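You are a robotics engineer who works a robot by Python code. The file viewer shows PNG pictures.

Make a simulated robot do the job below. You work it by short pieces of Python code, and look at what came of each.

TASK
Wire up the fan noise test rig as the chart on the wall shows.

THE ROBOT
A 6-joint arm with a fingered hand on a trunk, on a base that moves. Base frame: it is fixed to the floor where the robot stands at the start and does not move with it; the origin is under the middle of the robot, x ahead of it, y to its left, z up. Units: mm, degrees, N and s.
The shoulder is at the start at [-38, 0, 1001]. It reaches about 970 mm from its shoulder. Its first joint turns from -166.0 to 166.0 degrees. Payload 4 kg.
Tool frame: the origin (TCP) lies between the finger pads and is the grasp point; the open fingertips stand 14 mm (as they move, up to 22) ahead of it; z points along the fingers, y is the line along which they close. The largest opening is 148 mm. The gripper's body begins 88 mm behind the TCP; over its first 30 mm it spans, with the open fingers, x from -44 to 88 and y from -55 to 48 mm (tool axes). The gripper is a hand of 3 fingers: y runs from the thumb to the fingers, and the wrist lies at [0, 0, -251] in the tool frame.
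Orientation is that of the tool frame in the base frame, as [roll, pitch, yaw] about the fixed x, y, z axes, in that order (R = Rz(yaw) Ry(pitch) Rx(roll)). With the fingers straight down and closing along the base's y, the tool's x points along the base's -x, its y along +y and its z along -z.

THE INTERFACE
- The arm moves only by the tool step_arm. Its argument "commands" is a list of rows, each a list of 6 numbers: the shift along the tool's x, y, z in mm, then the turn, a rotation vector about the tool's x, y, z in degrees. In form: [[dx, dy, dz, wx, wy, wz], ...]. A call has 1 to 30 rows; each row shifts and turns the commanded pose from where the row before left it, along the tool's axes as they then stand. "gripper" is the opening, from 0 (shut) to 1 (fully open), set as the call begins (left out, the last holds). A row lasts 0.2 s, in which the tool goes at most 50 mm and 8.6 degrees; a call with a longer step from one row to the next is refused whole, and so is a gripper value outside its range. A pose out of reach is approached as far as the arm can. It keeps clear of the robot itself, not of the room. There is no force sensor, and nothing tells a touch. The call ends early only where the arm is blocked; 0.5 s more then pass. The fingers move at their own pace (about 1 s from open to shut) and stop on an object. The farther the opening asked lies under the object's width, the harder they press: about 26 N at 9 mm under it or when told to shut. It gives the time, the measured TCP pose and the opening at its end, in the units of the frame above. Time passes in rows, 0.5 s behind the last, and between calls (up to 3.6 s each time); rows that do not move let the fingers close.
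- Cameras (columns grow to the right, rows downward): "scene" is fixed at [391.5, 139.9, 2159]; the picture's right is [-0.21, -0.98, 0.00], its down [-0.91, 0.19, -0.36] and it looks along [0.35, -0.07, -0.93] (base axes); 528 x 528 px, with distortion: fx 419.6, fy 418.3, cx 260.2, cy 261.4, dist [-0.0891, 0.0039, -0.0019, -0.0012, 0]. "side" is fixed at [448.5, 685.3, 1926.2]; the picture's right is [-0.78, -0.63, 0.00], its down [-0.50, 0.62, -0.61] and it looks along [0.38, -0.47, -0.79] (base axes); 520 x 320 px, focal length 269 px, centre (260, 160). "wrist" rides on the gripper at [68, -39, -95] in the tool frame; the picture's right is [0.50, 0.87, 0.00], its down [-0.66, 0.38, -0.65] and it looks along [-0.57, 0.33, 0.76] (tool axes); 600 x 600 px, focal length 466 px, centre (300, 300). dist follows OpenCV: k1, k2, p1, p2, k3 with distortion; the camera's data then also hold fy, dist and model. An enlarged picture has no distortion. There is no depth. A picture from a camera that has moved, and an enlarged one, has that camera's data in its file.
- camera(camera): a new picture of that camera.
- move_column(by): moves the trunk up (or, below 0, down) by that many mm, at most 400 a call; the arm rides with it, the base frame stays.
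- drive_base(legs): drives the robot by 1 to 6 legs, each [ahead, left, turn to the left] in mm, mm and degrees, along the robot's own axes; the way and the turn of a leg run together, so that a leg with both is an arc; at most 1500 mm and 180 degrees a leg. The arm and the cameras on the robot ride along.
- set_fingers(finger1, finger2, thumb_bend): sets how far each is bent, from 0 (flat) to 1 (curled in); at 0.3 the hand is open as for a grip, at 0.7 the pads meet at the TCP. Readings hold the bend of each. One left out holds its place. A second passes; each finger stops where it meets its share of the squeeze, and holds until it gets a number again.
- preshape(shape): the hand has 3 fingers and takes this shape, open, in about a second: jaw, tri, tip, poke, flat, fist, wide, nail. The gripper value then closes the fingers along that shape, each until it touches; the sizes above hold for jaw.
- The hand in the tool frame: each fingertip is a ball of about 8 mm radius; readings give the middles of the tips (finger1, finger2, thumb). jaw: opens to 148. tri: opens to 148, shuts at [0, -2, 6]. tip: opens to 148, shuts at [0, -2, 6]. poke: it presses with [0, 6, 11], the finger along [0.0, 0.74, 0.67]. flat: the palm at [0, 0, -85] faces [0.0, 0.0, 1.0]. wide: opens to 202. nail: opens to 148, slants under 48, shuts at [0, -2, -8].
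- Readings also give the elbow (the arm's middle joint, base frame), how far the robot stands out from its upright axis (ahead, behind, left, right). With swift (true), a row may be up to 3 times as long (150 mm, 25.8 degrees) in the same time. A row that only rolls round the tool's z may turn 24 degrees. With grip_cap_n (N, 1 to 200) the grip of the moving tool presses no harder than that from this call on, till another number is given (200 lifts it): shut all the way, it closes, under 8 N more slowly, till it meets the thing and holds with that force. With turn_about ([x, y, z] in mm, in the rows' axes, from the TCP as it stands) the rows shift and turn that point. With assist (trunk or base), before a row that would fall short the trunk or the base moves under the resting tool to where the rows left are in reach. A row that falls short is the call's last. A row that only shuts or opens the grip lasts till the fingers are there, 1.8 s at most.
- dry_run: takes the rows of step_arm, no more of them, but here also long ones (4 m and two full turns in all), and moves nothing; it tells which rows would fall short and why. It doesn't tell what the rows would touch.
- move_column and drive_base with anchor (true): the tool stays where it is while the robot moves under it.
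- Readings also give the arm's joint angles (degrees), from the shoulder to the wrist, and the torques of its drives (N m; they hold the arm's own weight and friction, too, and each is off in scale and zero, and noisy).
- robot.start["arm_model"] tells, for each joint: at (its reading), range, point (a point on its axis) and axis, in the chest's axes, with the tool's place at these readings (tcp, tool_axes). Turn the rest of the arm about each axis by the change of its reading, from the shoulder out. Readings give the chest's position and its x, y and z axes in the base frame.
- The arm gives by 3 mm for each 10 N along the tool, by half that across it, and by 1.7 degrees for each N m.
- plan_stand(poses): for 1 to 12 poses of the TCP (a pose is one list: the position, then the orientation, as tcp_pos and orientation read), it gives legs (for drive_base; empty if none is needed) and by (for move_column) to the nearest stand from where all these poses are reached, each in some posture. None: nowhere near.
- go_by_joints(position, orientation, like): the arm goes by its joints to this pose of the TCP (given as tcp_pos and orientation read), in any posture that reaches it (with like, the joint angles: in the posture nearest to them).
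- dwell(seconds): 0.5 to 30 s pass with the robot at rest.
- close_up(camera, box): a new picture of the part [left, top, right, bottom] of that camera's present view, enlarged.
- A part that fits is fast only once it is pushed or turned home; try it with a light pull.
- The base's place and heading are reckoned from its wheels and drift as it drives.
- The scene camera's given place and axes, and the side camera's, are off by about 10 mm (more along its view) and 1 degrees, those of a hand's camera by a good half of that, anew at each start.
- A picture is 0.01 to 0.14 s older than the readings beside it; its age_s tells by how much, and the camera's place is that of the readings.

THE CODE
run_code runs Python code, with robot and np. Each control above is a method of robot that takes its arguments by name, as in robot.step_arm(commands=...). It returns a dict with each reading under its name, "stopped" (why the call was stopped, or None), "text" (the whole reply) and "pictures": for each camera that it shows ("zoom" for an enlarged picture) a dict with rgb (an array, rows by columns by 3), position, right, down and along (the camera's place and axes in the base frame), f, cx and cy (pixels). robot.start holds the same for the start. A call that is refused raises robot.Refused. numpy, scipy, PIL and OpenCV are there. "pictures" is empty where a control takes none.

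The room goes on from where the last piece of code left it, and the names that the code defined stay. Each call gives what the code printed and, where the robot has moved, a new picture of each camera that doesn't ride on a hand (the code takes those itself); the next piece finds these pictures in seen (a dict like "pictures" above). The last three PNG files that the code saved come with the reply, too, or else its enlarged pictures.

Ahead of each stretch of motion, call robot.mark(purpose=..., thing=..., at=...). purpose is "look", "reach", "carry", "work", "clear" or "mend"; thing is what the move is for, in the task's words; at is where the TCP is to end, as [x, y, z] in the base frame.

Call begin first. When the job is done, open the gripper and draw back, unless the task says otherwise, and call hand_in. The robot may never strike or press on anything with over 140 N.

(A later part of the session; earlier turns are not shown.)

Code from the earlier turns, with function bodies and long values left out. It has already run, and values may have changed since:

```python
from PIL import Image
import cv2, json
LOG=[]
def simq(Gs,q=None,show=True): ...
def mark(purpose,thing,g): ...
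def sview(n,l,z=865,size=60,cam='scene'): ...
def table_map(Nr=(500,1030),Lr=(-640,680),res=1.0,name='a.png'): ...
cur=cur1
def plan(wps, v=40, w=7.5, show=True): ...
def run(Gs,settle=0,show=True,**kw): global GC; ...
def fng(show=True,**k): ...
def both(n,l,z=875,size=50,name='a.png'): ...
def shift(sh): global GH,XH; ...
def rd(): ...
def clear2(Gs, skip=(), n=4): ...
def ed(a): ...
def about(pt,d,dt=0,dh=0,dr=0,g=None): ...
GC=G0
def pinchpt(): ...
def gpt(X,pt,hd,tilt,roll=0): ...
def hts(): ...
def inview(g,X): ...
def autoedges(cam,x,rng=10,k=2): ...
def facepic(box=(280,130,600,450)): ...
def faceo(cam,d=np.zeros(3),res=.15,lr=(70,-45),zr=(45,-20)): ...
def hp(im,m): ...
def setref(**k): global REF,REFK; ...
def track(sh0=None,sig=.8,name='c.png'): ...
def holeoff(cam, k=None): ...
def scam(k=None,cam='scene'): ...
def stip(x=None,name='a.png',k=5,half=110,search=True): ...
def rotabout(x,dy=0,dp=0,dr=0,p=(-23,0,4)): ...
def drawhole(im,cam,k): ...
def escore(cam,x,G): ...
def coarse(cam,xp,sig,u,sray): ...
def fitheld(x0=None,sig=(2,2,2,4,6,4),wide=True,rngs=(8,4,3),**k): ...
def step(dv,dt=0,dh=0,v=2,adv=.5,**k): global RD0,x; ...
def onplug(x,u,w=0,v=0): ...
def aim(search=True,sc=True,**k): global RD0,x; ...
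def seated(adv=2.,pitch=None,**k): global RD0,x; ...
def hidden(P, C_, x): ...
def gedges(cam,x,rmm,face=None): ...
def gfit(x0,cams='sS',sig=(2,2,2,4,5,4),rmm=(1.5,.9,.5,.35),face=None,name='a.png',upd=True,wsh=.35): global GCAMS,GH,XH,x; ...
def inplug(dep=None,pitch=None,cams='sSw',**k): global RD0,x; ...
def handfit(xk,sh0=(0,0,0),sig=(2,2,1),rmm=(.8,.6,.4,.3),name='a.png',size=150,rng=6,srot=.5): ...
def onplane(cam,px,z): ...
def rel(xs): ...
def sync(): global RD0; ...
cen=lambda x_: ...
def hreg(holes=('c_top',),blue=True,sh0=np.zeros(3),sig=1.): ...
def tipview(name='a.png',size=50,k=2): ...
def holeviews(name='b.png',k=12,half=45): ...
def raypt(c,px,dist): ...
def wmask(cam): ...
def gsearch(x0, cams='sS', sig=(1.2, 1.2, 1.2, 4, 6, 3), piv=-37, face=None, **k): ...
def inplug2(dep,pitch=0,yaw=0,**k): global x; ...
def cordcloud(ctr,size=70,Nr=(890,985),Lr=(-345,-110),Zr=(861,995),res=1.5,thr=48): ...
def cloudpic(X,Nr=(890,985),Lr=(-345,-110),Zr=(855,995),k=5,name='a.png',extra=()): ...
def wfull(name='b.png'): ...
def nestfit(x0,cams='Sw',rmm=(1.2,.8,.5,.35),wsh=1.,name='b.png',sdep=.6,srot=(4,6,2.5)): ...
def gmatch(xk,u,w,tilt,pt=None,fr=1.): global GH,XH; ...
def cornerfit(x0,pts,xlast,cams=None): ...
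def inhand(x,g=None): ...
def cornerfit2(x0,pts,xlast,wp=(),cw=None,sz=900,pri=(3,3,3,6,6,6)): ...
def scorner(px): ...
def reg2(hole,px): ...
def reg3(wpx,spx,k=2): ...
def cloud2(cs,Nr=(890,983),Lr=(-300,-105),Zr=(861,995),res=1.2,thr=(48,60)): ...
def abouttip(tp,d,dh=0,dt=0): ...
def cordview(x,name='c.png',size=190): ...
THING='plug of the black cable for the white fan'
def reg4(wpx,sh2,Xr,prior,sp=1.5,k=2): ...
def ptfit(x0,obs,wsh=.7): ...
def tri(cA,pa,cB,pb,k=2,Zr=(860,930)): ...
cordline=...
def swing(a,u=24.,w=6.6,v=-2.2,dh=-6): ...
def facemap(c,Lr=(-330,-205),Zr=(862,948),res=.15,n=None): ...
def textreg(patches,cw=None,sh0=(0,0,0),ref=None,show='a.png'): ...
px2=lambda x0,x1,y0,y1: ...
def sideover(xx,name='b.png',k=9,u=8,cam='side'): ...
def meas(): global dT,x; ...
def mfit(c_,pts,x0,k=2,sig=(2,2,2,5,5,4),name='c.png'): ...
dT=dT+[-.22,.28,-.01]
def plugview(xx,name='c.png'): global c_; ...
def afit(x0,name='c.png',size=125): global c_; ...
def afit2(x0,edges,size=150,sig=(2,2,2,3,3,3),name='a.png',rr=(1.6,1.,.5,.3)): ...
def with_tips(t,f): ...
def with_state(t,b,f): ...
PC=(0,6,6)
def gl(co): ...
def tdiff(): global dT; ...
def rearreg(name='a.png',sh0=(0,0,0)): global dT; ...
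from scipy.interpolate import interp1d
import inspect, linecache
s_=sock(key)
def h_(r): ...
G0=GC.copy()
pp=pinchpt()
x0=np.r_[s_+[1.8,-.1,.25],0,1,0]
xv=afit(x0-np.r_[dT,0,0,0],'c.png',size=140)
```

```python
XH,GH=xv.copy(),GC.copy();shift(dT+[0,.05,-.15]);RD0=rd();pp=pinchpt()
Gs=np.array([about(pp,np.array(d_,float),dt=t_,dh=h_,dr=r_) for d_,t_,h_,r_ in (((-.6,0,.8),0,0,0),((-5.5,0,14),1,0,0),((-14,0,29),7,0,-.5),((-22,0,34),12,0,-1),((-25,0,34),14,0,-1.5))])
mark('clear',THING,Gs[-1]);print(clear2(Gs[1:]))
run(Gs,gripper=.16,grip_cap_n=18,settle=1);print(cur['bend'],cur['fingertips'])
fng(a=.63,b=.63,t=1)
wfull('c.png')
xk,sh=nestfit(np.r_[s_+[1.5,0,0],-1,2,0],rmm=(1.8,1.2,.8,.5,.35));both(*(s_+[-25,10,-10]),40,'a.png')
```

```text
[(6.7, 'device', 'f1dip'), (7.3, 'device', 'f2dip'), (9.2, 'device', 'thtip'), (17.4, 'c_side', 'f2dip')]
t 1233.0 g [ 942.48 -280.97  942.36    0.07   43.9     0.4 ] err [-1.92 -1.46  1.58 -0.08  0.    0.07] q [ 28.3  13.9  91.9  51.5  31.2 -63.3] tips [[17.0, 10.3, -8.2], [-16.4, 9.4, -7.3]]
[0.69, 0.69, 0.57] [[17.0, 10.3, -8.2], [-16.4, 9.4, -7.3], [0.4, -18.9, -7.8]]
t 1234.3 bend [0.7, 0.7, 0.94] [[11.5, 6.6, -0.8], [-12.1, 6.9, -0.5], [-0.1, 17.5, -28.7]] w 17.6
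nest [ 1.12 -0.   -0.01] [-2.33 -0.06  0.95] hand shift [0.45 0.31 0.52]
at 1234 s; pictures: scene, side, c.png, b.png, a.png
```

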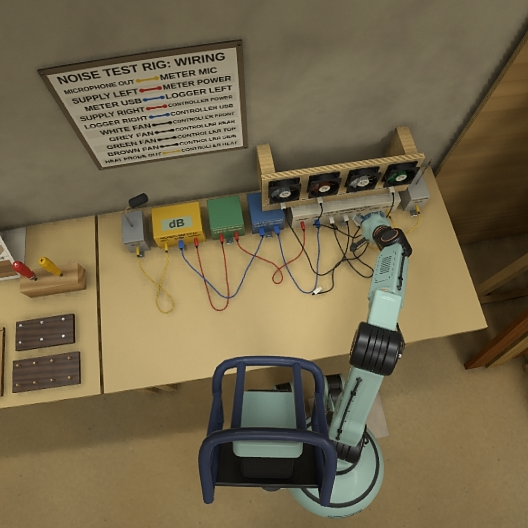

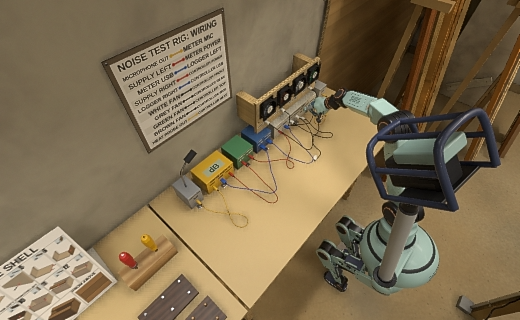

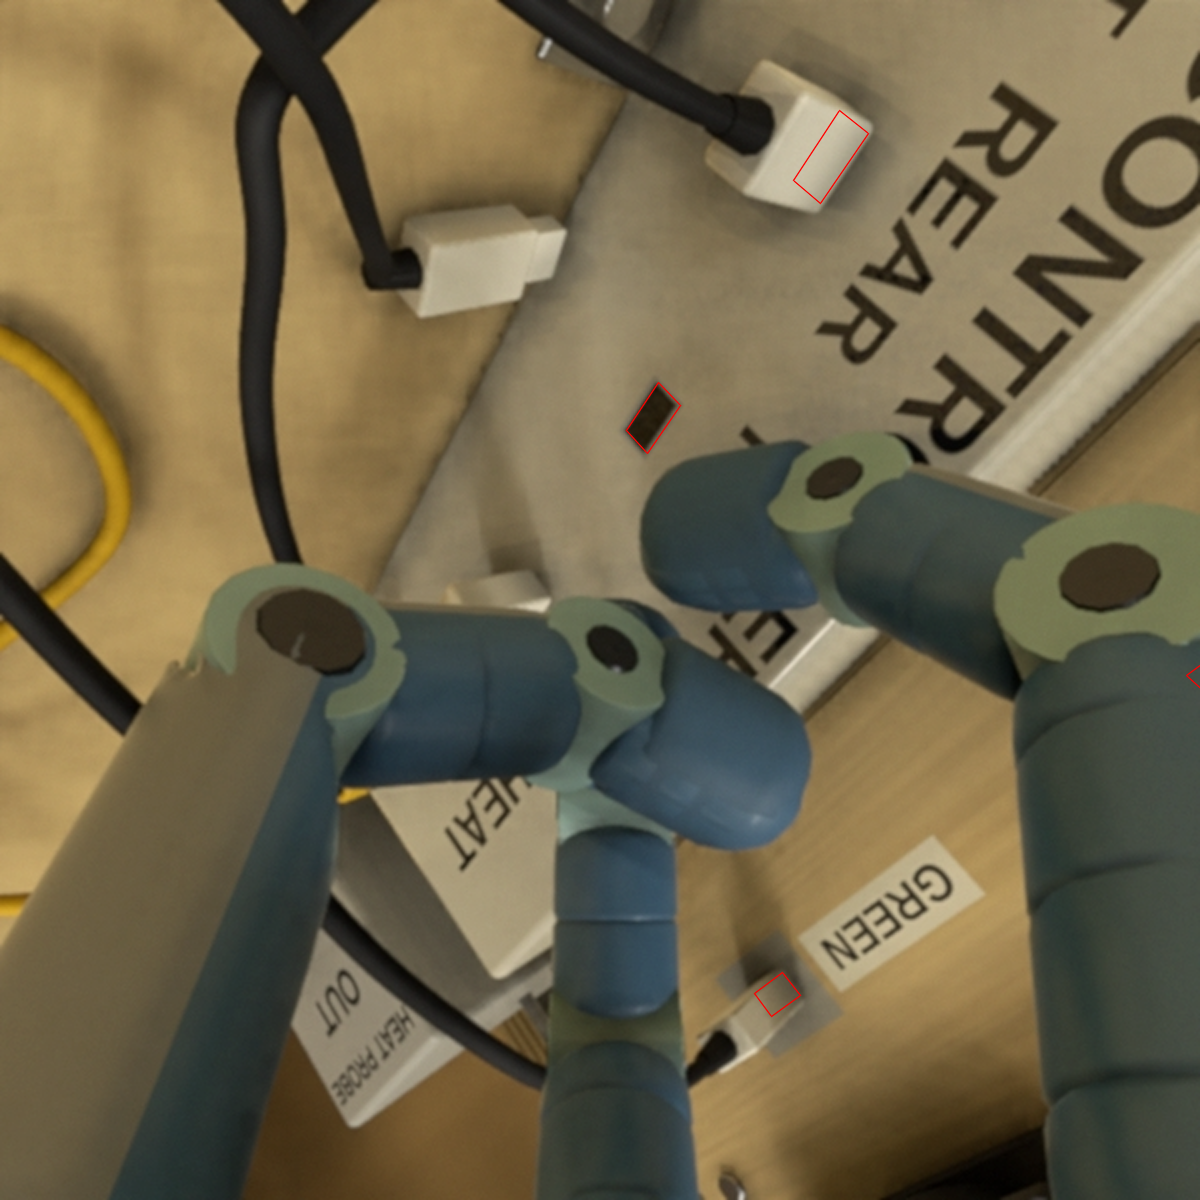

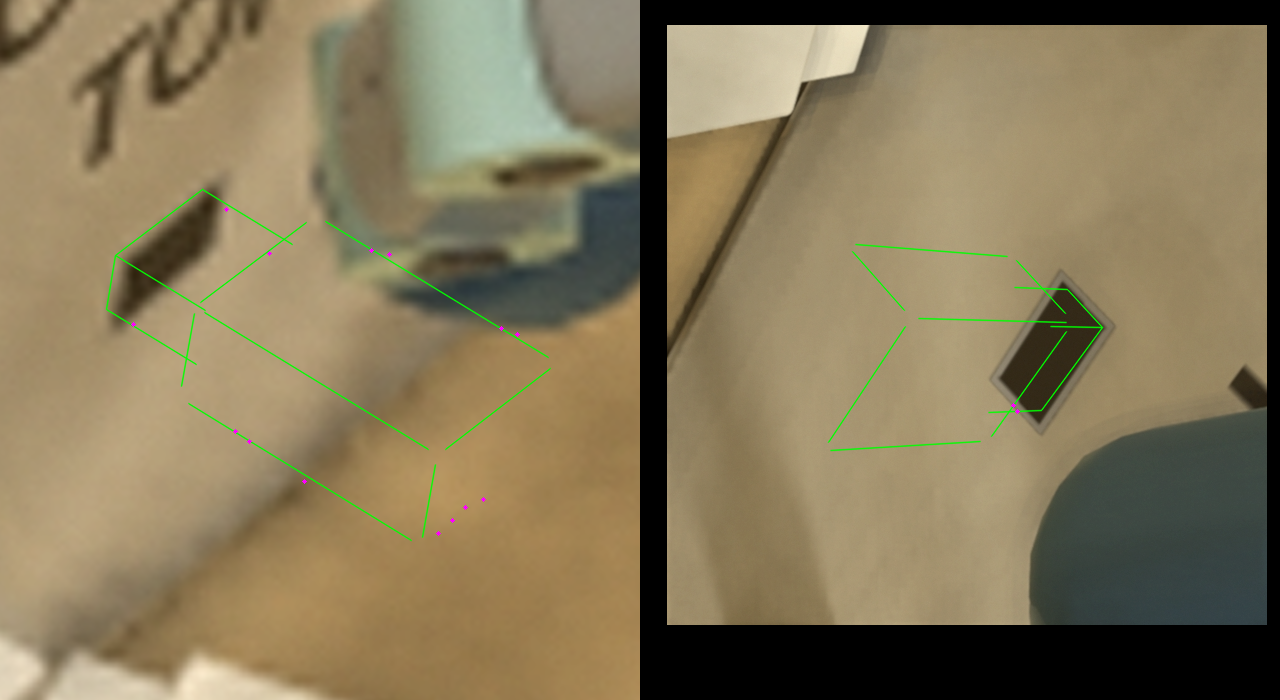

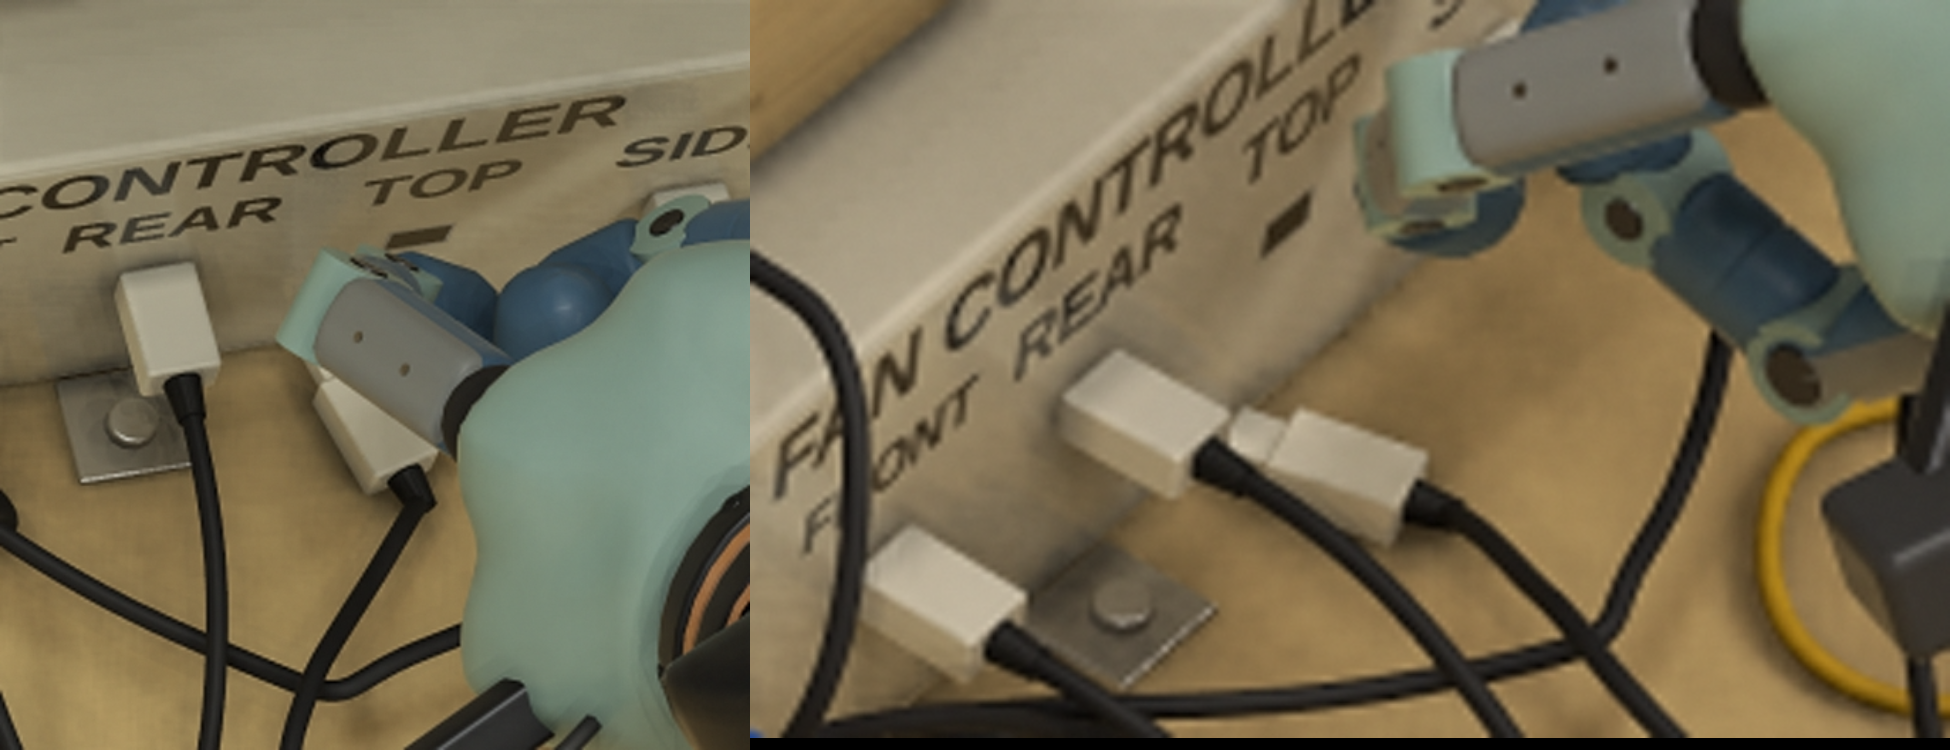

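```python
import os,glob
fl=sorted(glob.glob('*.png'));print(len(fl),fl[:5],fl[-12:],os.getcwd())
# readings round each nesting: nail pinch, tool near the controller's face
rows_=[]
for i,r in enumerate(LOG):
    f=np.array(r['fingertips'])
    if r['time']>760 and f[0,2]<-4 and 24<f[0,0]-f[1,0]<30.5 and r['bend'][2]>.97 and r['tcp_pos'][0]>900 and r['tcp_pos'][2]<910:
        print(i,r['time'],r['tcp_pos'],r['orientation'],f[:2].ravel().tolist(),r['joint torques'])
```

```text
8.7] [14.3, 5.4, -9.7, -14.3, 5.3, -9.2] [3.87, -20.89, 0.17, -7.67, 0.5, -0.52, 0.07]
468 796.9 [952.4, -379.1, 894.3] [148.0, 0.2, 89.2] [14.3, 5.4, -9.7, -14.3, 5.3, -9.2] [4.27, -21.12, 0.2, -7.58, 0.45, -0.48, 0.02]
469 797.6 [956.0, -378.3, 893.7] [148.5, 0.1, 88.7] [14.3, 5.4, -9.7, -14.3, 4.4, -10.4] [3.18, -21.74, 0.38, -8.28, 0.6, -0.58, 0.08]
470 798.6 [956.2, -379.3, 898.0] [148.5, 0.1, 88.7] [14.3, 5.4, -9.7, -14.1, 6.1, -11.0] [3.31, -21.67, 0.54, -7.48, 0.53, -0.6, 0.05]
471 799.6 [959.7, -379.9, 898.0] [147.1, 0.4, 88.6] [14.3, 5.4, -9.7, -14.1, 6.1, -11.0] [3.6, -21.18, 0.46, -7.93, 0.42, -0.52, 0.09]
472 799.9 [959.7, -380.0, 897.9] [147.1, 0.4, 88.6] [14.3, 5.4, -9.7, -14.1, 6.1, -11.0] [3.62, -21.47, 0.3, -7.85, 0.42, -0.61, 0.09]
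473 800.8 [959.7, -380.1, 897.9] [147.1, 0.4, 88.6] [14.3, 4.9, -7.7, -13.2, 5.4, -8.1] [3.42, -21.31, 0.53, -7.88, 0.47, -0.55, 0.05]
523 881.7 [951.2, -228.3, 897.5] [148.1, 1.1, 87.7] [13.7, 6.0, -9.5, -13.5, 5.3, -9.2] [2.56, -18.06, 0.69, -7.02, 0.28, -0.6, 0.08]
524 882.6 [958.3, -227.3, 893.1] [148.0, 0.7, 86.6] [13.7, 6.0, -9.5, -13.5, 5.3, -9.2] [2.41, -18.98, 0.27, -7.87, 0.19, -0.63, 0.07]
525 883.7 [960.8, -229.0, 896.0] [147.9, 0.8, 86.6] [13.7, 6.0, -9.5, -13.5, 5.3, -9.2] [2.09, -18.99, 0.28, -8.04, 0.24, -0.8, 0.13]
526 885.5 [963.5, -230.1, 895.4] [147.9, 0.8, 86.6] [13.7, 6.0, -9.5, -13.4, 5.3, -8.8] [2.47, -18.74, 0.44, -8.49, 0.21, -0.82, 0.16]
527 886.7 [961.6, -228.6, 895.3] [146.4, 0.9, 86.4] [13.0, 5.1, -8.5, -13.7, 6.9, -9.0] [2.08, -18.69, 0.47, -7.91, 0.14, -0.5, 0.14]
528 888.0 [966.5, -227.4, 893.9] [146.4, 0.8, 86.4] [13.4, 5.3, -9.7, -13.5, 5.0, -9.8] [1.77, -19.2, 0.43, -8.18, 0.36, -1.11, 0.05]
529 888.9 [969.3, -228.2, 896.3] [144.3, 0.8, 86.4] [13.7, 5.2, -10.0, -13.5, 5.0, -9.8] [2.42, -18.76, 0.5, -8.13, 0.38, -1.02, 0.11]
552 924.1 [944.1, -330.2, 894.6] [148.2, 1.6, 87.5] [14.5, 7.0, -8.1, -13.3, 5.3, -9.8] [3.19, -19.51, 0.31, -7.35, 0.35, -0.57, 0.04]
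553 924.7 [955.8, -328.7, 893.7] [148.2, 1.6, 89.9] [14.5, 7.0, -8.1, -13.3, 5.3, -9.8] [3.39, -20.87, 0.44, -7.21, 0.39, -0.62, 0.08]
554 926.0 [958.4, -330.9, 894.7] [148.1, 1.6, 89.9] [13.8, 6.1, -9.6, -13.4, 5.2, -10.4] [2.76, -20.57, 0.68, -7.69, 0.47, -0.8, 0.04]
555 926.7 [959.5, -331.1, 893.7] [148.1, 1.6, 89.9] [15.5, 6.3, -8.7, -12.1, 5.7, -11.0] [3.15, -20.81, 0.48, -7.53, 0.53, -0.91, 0.07]
556 927.4 [960.9, -329.7, 895.3] [148.1, 1.6, 89.8] [13.9, 6.4, -9.4, -12.9, 3.7, -10.8] [2.12, -20.22, 0.75, -8.0, 0.5, -0.57, 0.12]
557 928.3 [960.3, -330.2, 895.6] [148.1, 1.6, 89.9] [14.1, 4.8, -8.8, -12.3, 3.4, -11.5] [2.64, -19.82, 0.55, -7.79, 0.54, -0.9, 0.03]
586 974.0 [946.1, -280.2, 897.1] [149.0, 0.3, 85.5] [15.2, 7.3, -8.3, -12.6, 5.7, -10.5] [3.04, -19.1, 0.46, -7.11, 0.31, -0.56, 0.13]
587 975.0 [953.6, -279.1, 895.0] [150.3, -0.4, 87.3] [15.2, 7.3, -8.3, -12.6, 5.7, -10.5] [2.67, -19.64, 0.39, -7.84, 0.22, -0.52, 0.12]
588 976.2 [959.8, -279.5, 895.1] [150.3, -0.3, 87.2] [15.4, 6.1, -7.6, -13.2, 5.1, -9.5] [2.48, -19.91, 0.62, -7.96, 0.32, -0.83, 0.08]
589 977.6 [960.5, -279.3, 895.3] [150.2, -0.4, 87.3] [15.6, 4.8, -7.7, -13.2, 5.1, -9.5] [2.7, -19.38, 0.07, -8.09, 0.28, -0.88, 0.14]
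590 978.4 [960.9, -280.7, 895.5] [150.2, -0.4, 87.3] [15.6, 4.8, -7.7, -13.2, 5.1, -9.5] [3.24, -19.8, 0.44, -7.96, 0.22, -0.95, 0.06]
610 1011.9 [945.2, -327.8, 897.6] [149.1, -1.6, 86.0] [14.8, 5.9, -8.1, -13.0, 5.9, -10.4] [3.17, -20.11, 0.67, -7.81, 0.35, -0.51, 0.06]
611 1012.7 [953.0, -328.6, 893.6] [150.7, -1.9, 87.5] [14.8, 5.9, -8.1, -13.0, 5.9, -10.4] [3.04, -20.61, 0.39, -7.25, 0.33, -0.42, 0.11]
612 1014.2 [958.8, -329.1, 894.1] [150.6, -1.9, 87.5] [14.3, 4.7, -9.1, -12.4, 4.3, -9.6] [3.39, -20.42, 0.72, -7.96, 0.48, -0.72, 0.13]
637 1053.8 [945.2, -327.6, 902.2] [148.5, 0.3, 88.3] [14.4, 7.0, -9.6, -12.8, 6.1, -10.0] [2.95, -20.3, 0.64, -7.58, 0.3, -0.55, 0.12]
638 1054.2 [944.6, -328.0, 896.7] [149.1, 0.2, 88.4] [14.4, 7.0, -9.6, -12.8, 6.1, -10.0] [3.08, -20.42, 0.28, -7.25, 0.39, -0.54, 0.09]
639 1055.3 [952.9, -328.2, 894.5] [153.2, 1.8, 89.8] [14.4, 7.0, -9.6, -12.8, 6.1, -10.0] [3.38, -20.94, 0.58, -7.97, 0.24, -0.47, 0.07]
640 1056.7 [958.0, -329.9, 895.6] [153.3, 1.8, 90.2] [15.1, 6.3, -9.2, -12.3, 4.5, -11.1] [3.21, -20.85, 0.5, -8.53, 0.35, -0.85, 0.15]
641 1057.4 [958.2, -331.0, 894.9] [153.2, 1.8, 92.5] [15.1, 6.3, -9.2, -12.3, 4.5, -11.1] [2.54, -20.88, 0.51, -8.62, 0.38, -0.97, 0.17]
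665 1099.1 [945.1, -330.2, 897.0] [150.9, -0.8, 83.9] [13.9, 6.6, -8.0, -14.9, 6.9, -9.4] [3.52, -21.13, 0.31, -7.47, 0.34, -0.56, 0.07]
666 1099.9 [953.1, -327.5, 894.4] [152.6, -0.9, 84.4] [13.9, 6.6, -8.0, -14.9, 6.9, -9.4] [3.21, -20.99, 0.4, -7.7, 0.32, -0.41, 0.06]
667 1101.6 [957.2, -328.6, 896.5] [152.5, -0.9, 84.4] [13.9, 6.6, -8.0, -14.9, 6.9, -9.4] [2.97, -20.88, 0.62, -7.99, 0.24, -0.6, 0.13]
685 1138.0 [948.2, -333.2, 896.7] [150.2, -0.1, 86.3] [15.3, 7.9, -10.2, -13.2, 7.1, -10.0] [3.28, -21.02, 0.34, -7.08, 0.35, -0.51, 0.06]
686 1138.8 [953.4, -329.5, 894.5] [151.0, -1.1, 85.8] [15.3, 7.9, -10.2, -13.2, 7.1, -10.0] [3.68, -21.05, 0.64, -7.78, 0.32, -0.53, 0.07]
687 1139.3 [951.6, -328.8, 895.4] [151.0, -0.5, 85.8] [14.2, 6.3, -10.4, -13.2, 7.1, -10.0] [3.05, -20.67, 0.75, -7.53, 0.19, -0.49, 0.14]
688 1140.4 [956.3, -330.1, 894.7] [151.0, -0.5, 85.8] [14.2, 5.6, -11.5, -12.2, 5.1, -10.9] [2.74, -21.13, 0.45, -7.99, 0.4, -0.74, 0.11]
689 1141.2 [958.2, -330.0, 896.5] [150.9, -0.5, 85.8] [14.2, 5.6, -11.5, -12.9, 4.8, -10.0] [2.55, -20.85, 0.41, -7.72, 0.56, -0.78, 0.04]
690 1142.1 [956.4, -329.7, 895.7] [150.8, -1.4, 89.1] [14.2, 5.6, -11.5, -12.9, 4.8, -10.0] [3.67, -20.87, 0.67, -8.02, 0.44, -0.33, 0.06]
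691 1142.6 [955.5, -329.3, 896.6] [150.8, -1.5, 89.0] [14.2, 5.6, -11.5, -12.9, 4.8, -10.0] [3.86, -21.3, 0.44, -7.91, 0.29, -0.37, 0.14]
692 1143.3 [957.4, -329.8, 897.4] [150.8, -1.5, 89.0] [14.2, 5.6, -11.5, -11.9, 5.6, -11.1] [3.16, -21.27, 0.43, -7.91, 0.62, -0.77, 0.01]
693 1144.0 [960.7, -330.7, 896.8] [150.8, -1.5, 89.0] [14.2, 5.6, -11.5, -12.9, 5.0, -10.4] [3.38, -20.77, 0.43, -7.83, 0.44, -0.66, 0.01]
711 1181.9 [948.7, -332.4, 896.6] [149.8, 0.2, 83.4] [16.0, 7.6, -8.3, -12.5, 6.6, -11.3] [3.33, -20.55, 0.79, -7.46, 0.31, -0.58, 0.07]
712 1182.7 [952.6, -330.8, 896.1] [149.9, -3.1, 84.8] [16.0, 7.6, -8.3, -12.5, 6.6, -11.3] [3.79, -20.35, 0.44, -7.74, 0.44, -0.39, 0.06]
713 1183.4 [953.4, -331.0, 894.7] [149.9, -3.1, 84.8] [16.0, 7.6, -8.3, -12.5, 6.6, -11.3] [3.48, -21.11, 0.38, -7.24, 0.3, -0.37, 0.11]
714 1184.3 [955.9, -330.6, 894.7] [149.9, -3.1, 84.8] [14.6, 6.2, -8.1, -12.2, 5.7, -10.7] [2.63, -20.36, 0.65, -7.96, 0.44, -0.59, 0.11]
715 1185.2 [959.4, -329.7, 895.2] [149.9, -3.1, 84.8] [14.6, 6.2, -8.1, -12.2, 5.7, -10.7] [2.88, -20.59, 0.59, -8.01, 0.45, -0.58, 0.1]
734 1223.9 [948.5, -331.3, 896.5] [149.9, -1.2, 87.5] [15.1, 7.0, -9.0, -12.8, 5.7, -9.6] [3.12, -20.53, 0.47, -7.76, 0.29, -0.43, 0.12]
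735 1224.8 [952.0, -330.2, 893.4] [151.3, -1.9, 87.0] [15.1, 7.0, -9.0, -12.8, 5.7, -9.6] [3.39, -21.12, 0.63, -7.58, 0.44, -0.48, 0.06]
736 1225.5 [951.2, -329.7, 895.3] [151.3, -1.9, 87.0] [15.1, 7.0, -9.0, -12.8, 5.7, -9.6] [3.23, -20.74, 0.33, -8.05, 0.27, -0.37, 0.08]
737 1226.2 [952.5, -327.9, 895.4] [151.3, -1.8, 87.0] [15.1, 7.0, -9.0, -12.8, 5.7, -9.6] [3.33, -20.89, 0.78, -7.5, 0.38, -0.41, 0.09]
738 1227.1 [953.3, -330.9, 894.9] [151.2, -1.7, 87.1] [14.3, 5.9, -9.1, -12.8, 5.7, -9.6] [3.07, -21.03, 0.13, -8.07, 0.39, -0.57, 0.09]
739 1228.2 [956.9, -328.1, 895.2] [151.2, -1.7, 87.1] [14.3, 5.9, -9.1, -12.3, 4.8, -10.1] [2.47, -20.66, 0.59, -8.29, 0.46, -0.56, 0.09]
740 1229.1 [956.9, -330.4, 894.3] [151.2, -1.8, 87.1] [14.3, 5.9, -9.1, -12.3, 4.8, -10.1] [3.28, -21.14, 0.58, -8.22, 0.42, -0.76, 0.09]
741 1230.6 [959.0, -331.6, 895.0] [151.2, -1.7, 87.1] [14.6, 5.2, -10.4, -12.4, 5.8, -10.0] [3.7, -21.57, 0.09, -7.56, 0.44, -0.58, 0.08]
742 1231.4 [959.5, -330.1, 894.7] [150.2, -1.7, 87.0] [15.1, 6.3, -8.7, -12.9, 5.3, -10.2] [2.74, -21.39, 0.55, -7.74, 0.51, -0.55, 0.03]
at 1234 s; pictures: none, as the robot has not moved
```

```python
cA=sview(895,-250,885,40);cB=sview(895,-250,885,34,'side')
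for c,nm in ((cA,'a.png'),(cB,'b.png')):
    Image.fromarray(cv2.resize(np.clip(c['rgb']*1.4,0,255).astype(np.uint8),None,fx=2,fy=2,interpolation=cv2.INTER_CUBIC)).save(nm)
t=table_map((700,1030),(-420,-60),.33,'c.png')
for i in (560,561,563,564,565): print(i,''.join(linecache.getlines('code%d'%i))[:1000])
```

```text
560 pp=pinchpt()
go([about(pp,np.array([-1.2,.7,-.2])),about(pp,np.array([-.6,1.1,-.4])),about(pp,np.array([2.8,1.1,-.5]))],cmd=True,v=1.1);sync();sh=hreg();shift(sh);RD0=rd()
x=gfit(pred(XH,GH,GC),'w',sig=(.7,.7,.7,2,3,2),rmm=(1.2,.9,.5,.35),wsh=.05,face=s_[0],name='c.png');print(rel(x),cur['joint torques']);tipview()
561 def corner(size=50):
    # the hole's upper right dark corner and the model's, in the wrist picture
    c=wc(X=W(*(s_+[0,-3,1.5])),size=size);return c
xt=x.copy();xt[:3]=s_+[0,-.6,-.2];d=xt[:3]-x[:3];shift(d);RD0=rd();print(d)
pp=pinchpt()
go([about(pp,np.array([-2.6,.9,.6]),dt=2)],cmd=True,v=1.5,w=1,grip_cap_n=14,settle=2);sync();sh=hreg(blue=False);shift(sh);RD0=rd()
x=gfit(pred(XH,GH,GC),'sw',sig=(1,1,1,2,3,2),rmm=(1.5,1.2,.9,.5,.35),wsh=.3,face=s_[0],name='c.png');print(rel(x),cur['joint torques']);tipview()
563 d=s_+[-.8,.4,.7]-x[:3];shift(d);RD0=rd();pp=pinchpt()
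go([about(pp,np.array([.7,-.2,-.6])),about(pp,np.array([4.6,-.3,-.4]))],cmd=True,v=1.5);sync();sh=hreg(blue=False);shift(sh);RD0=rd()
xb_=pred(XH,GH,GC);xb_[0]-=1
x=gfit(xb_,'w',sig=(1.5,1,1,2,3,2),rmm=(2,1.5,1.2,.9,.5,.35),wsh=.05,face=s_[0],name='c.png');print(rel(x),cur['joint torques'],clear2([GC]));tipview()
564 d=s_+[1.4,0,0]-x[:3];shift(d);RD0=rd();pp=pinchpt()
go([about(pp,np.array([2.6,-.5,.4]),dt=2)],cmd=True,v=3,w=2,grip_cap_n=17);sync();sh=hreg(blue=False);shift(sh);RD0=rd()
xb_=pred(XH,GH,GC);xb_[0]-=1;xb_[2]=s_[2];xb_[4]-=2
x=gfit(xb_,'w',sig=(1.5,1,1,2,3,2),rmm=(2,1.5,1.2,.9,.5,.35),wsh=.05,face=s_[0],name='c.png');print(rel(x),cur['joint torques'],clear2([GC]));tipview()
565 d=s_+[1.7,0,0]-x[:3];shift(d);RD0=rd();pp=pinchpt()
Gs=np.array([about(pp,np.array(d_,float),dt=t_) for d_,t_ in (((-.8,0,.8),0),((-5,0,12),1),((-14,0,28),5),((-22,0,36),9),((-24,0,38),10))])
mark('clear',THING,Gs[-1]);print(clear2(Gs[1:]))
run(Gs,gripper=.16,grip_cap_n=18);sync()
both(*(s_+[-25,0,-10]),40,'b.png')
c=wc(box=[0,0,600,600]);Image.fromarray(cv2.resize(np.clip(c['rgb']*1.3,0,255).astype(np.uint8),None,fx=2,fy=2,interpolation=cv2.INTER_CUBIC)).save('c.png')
at 1234 s; pictures: a.png, b.png, c.png
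```

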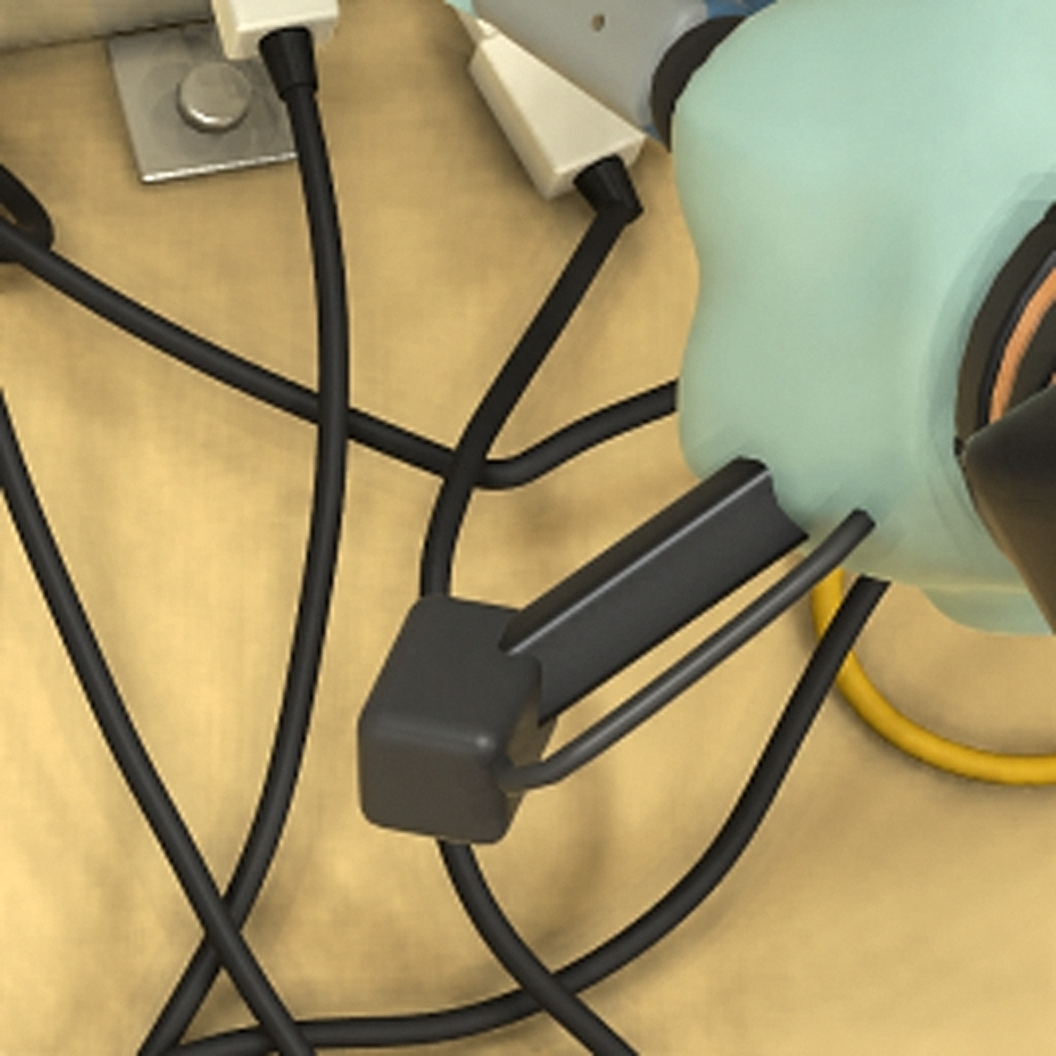

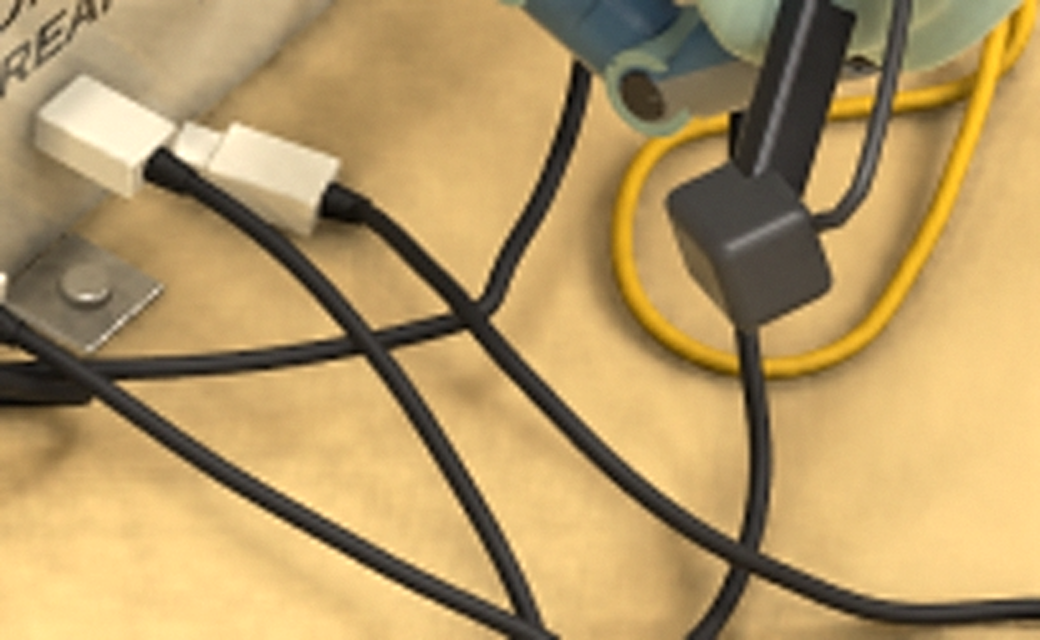

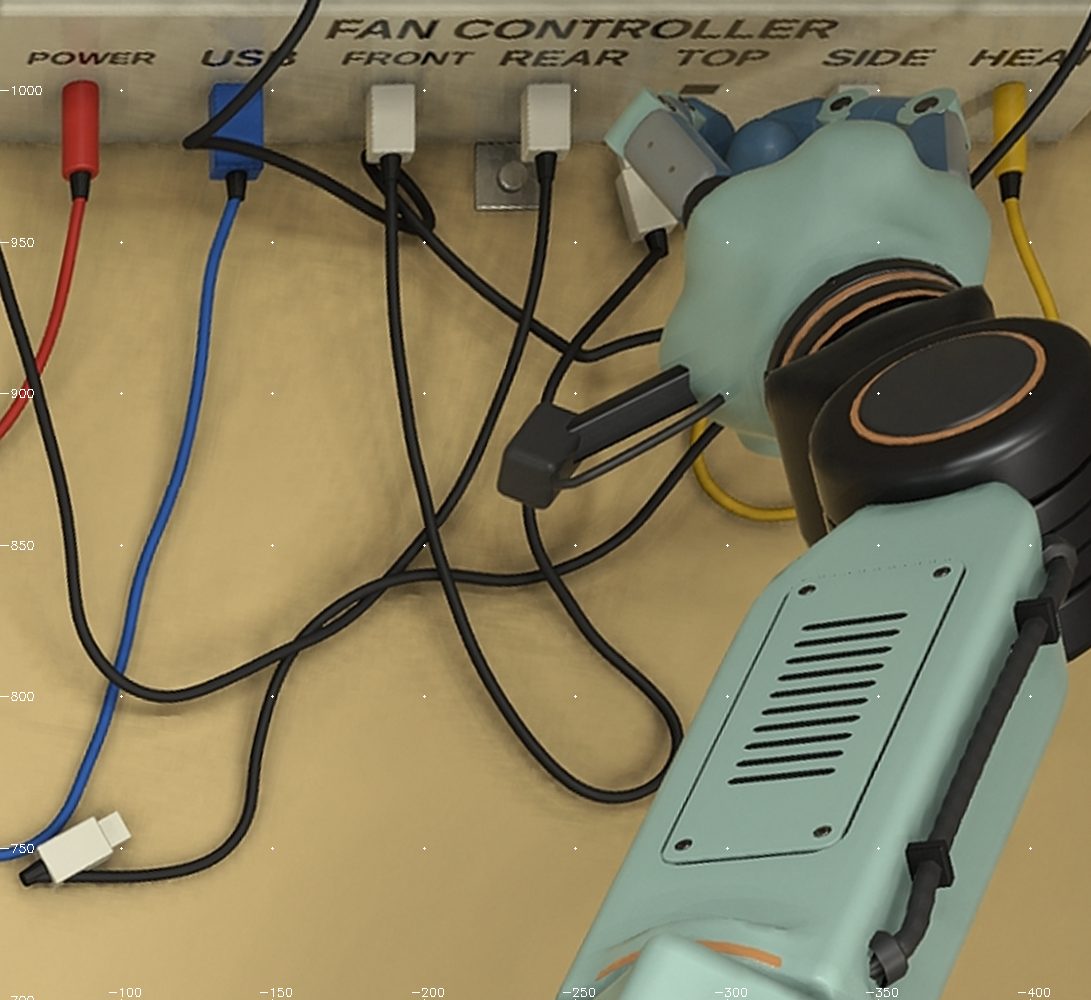

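```python
K2a=tri(cA,[(622,215),(575,290),(520,375),(470,460),(442,530),(433,590),(452,845),(490,925),(545,985)],cB,[(365,210),(420,262),(476,320),(550,402),(620,472),(690,530),(760,568),(860,606),(960,614),(1035,610)]);print(K2a)
K3a=tri(cA,[(332,420),(325,550),(300,700),(255,850)],cB,[(190,185),(270,240),(340,310),(400,385),(460,480),(505,570),(530,635)]);print(K3a)
xf=gsearch(np.r_[982,-263,864,20,-8,0.],'sw',sig=(3,3,3,8,8,6),name='b.png') if False else None
xf=gfit(np.r_[981,-262,864,22,-5,0.],'Sw',sig=(4,4,3,8,8,6),rmm=(4,3,2,1.5,1.2,.9,.5,.35),upd=False,name='b.png',wsh=.3);print(xf,onplug(xf,0),onplug(xf,-9))
```

```text
[[ 946.1 -277.5  865.     0.1    1.5]
 [ 932.1 -265.4  875.5    0.5    2. ]
 [ 916.7 -251.7  887.2    0.2    1.5]
 [ 902.1 -239.5  897.     0.2    1.5]
 [ 891.5 -232.3  901.5    0.     1.5]
 [ 883.5 -229.1  901.8    0.2    1.5]
 [ 852.  -225.4  894.2    0.3    1.5]
 [ 842.7 -229.2  888.2    0.4    2. ]
 [ 836.1 -236.2  881.2    0.4    1.8]]
[[ 912.  -224.6  893.2    0.2    1.5]
 [ 896.6 -221.   888.     0.1    1.5]
 [ 879.3 -214.8  881.5    0.3    2. ]
 [ 862.3 -206.   875.2    0.2    1.8]]
plug rel [ -2.45  13.37 -31.97] ypr [21.97  8.09 -0.72] sd [0.2  0.37 0.4  0.66 0.71 0.35] n [59, 52] wrist off [ 3.35  0.37 -0.08]
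[ 981.84 -265.43  867.54   21.97    8.09   -0.72] [ 954.3  -276.54  863.31] [ 946.03 -279.87  862.05]
at 1234 s; pictures: b.png
```

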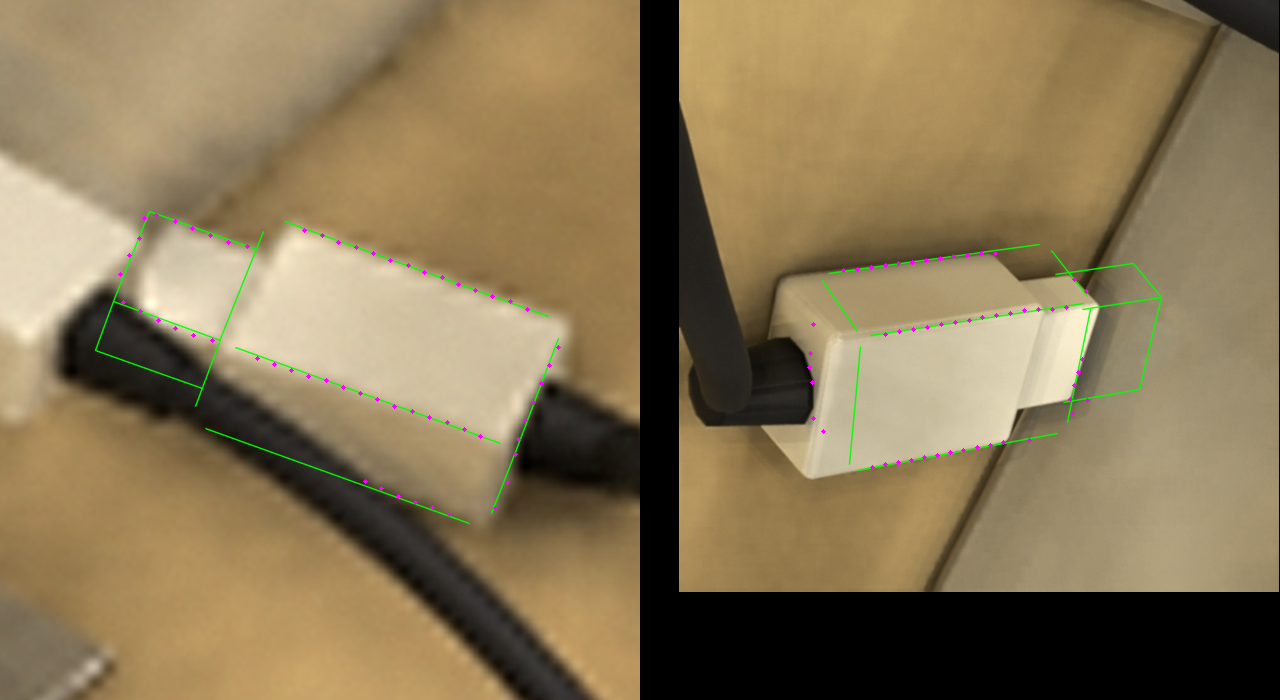

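```python
XC=np.r_[884.,interp1d(K2a[:,0],K2a[:,1:3].T,kind='quadratic')(884.)];print(XC)
gC=gpt(XC+[0,0,-.6],PC,-18,32);mark('mend',THING,gC)
Gs,ok=plan([gpt(XC+[30,-22,34],PC,-11,38),gpt(XC+[3,-2,18],PC,-18,32),gC],v=16,w=6);simq(Gs);print(clear2(Gs))
if ok:
    run(Gs,settle=1);print(cur['bend'],cur['fingertips'])
    cordline(K2a[2:,:3],'c.png',size=300)
```

```text
[ 884.   -229.27  901.82]
9 rows 1 0 every row is in reach []
n 9 end q [ 18.   5. 103.   7.  27.  -4.] min [ 18.   5.  93.   7.  27. -59.] max [ 27.  13. 103.  48.  31.  -4.] step [ 2.  2.  2.  9.  2. 12.] err 0.0
[(31.5, 'device', 'f1tip'), (31.7, 'device', 'f2tip'), (37.9, 'c_rear', 'f1tip'), (38.9, 'table', 'f2tip')]
t 1236.6 g [ 875.89 -228.49  915.37  -17.73   32.2    -0.2 ] err [-2.27 -1.13  1.48  0.27  0.2  -0.2 ] q [ 18.1   5.1 103.2   7.   27.   -4.1] tips [[18.1, 11.5, 6.0], [-17.4, 11.1, 6.4]]
[0.63, 0.63, 1.0] [[18.1, 11.5, 6.0], [-17.4, 11.1, 6.4], [-0.1, 29.2, -38.0]]
at 1237 s; pictures: scene, side, c.png
```

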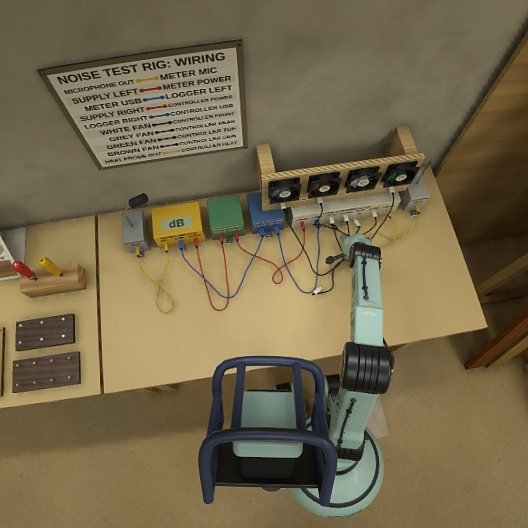

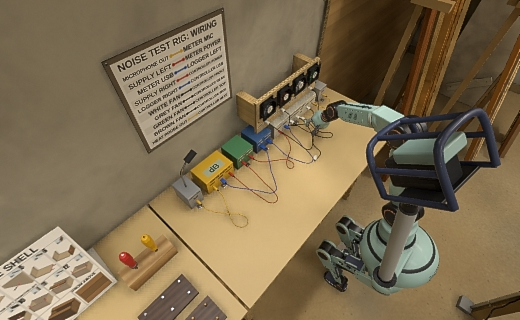

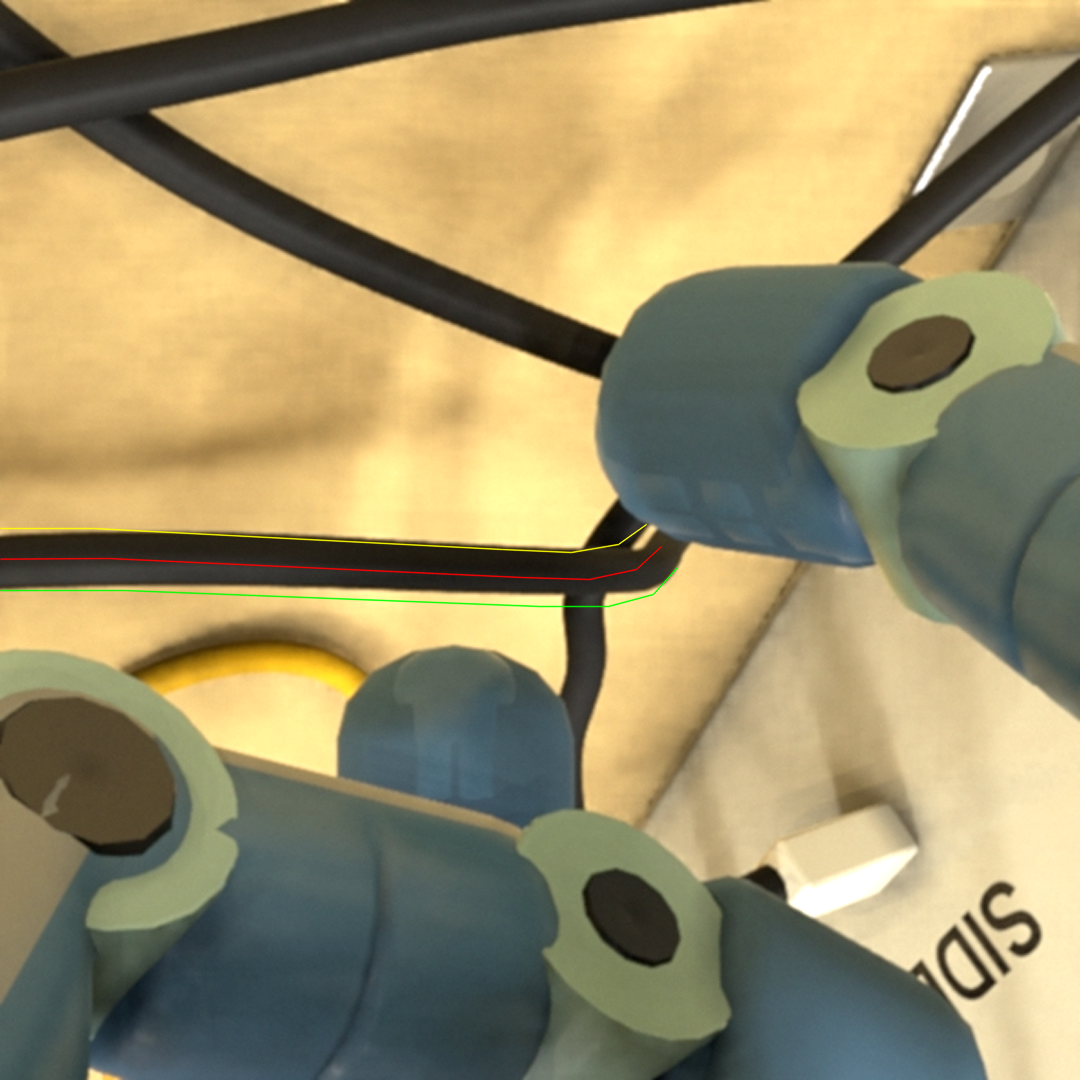

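```python
fng(a=.725,b=.725);cordline(K2a[2:,:3],'a.png',size=260)
pp=pinchpt()
wp=[gpt(XC+[5,-4,13],pp,-18,32),gpt(np.array([899,-246,957.]),pp,-24,32),gpt(np.array([893,-248,1004.]),pp,-24,32),gpt(np.array([835,-257,1016.]),pp,-32,32),gpt(np.array([778,-295,1006.]),pp,-56,32),gpt(np.array([765,-385,976.]),pp,-92,32)]
mark('mend',THING,wp[-1])
Gs,ok=plan(wp,v=20,w=5.5);simq(Gs);print(clear2(Gs))
if ok and cur['fingertips'][0][0]-cur['fingertips'][1][0]<22: run(Gs,settle=3)
wfull('b.png');both(765,-430,900,60,'c.png')
```

```text
t 1237.9 bend [0.7, 0.7, 1.0] [[7.9, 3.9, 4.9], [-7.7, 2.8, 5.1], [0.1, 27.2, -40.3]] w 36.6
22 rows 1 0 every row is in reach []
n 22 end q [ 25.   8.  87. -27.  63.  78.] min [ 18.  -7.  87. -27.  29.  -4.] max [ 25.   8. 101.   7.  63.  78.] step [1. 3. 3. 4. 3. 7.] err 0.0
[(39.9, 'table', 'f2tip'), (40.7, 'table', 'f1tip'), (58.6, 'table', 'thpip'), (60.7, 'c_rear', 'f1tip')]
t 1243.4 g [ 762.89 -384.19  987.86  -92.03   31.9     0.1 ] err [-2.13 -2.56 -1.37 -0.03 -0.1   0.1 ] q [ 25.6   8.   86.9 -26.7  62.8  77.7] tips [[7.5, 3.0, 5.9], [-7.7, 2.8, 5.1]]
at 1244 s; pictures: scene, side, a.png, b.png, c.png
```

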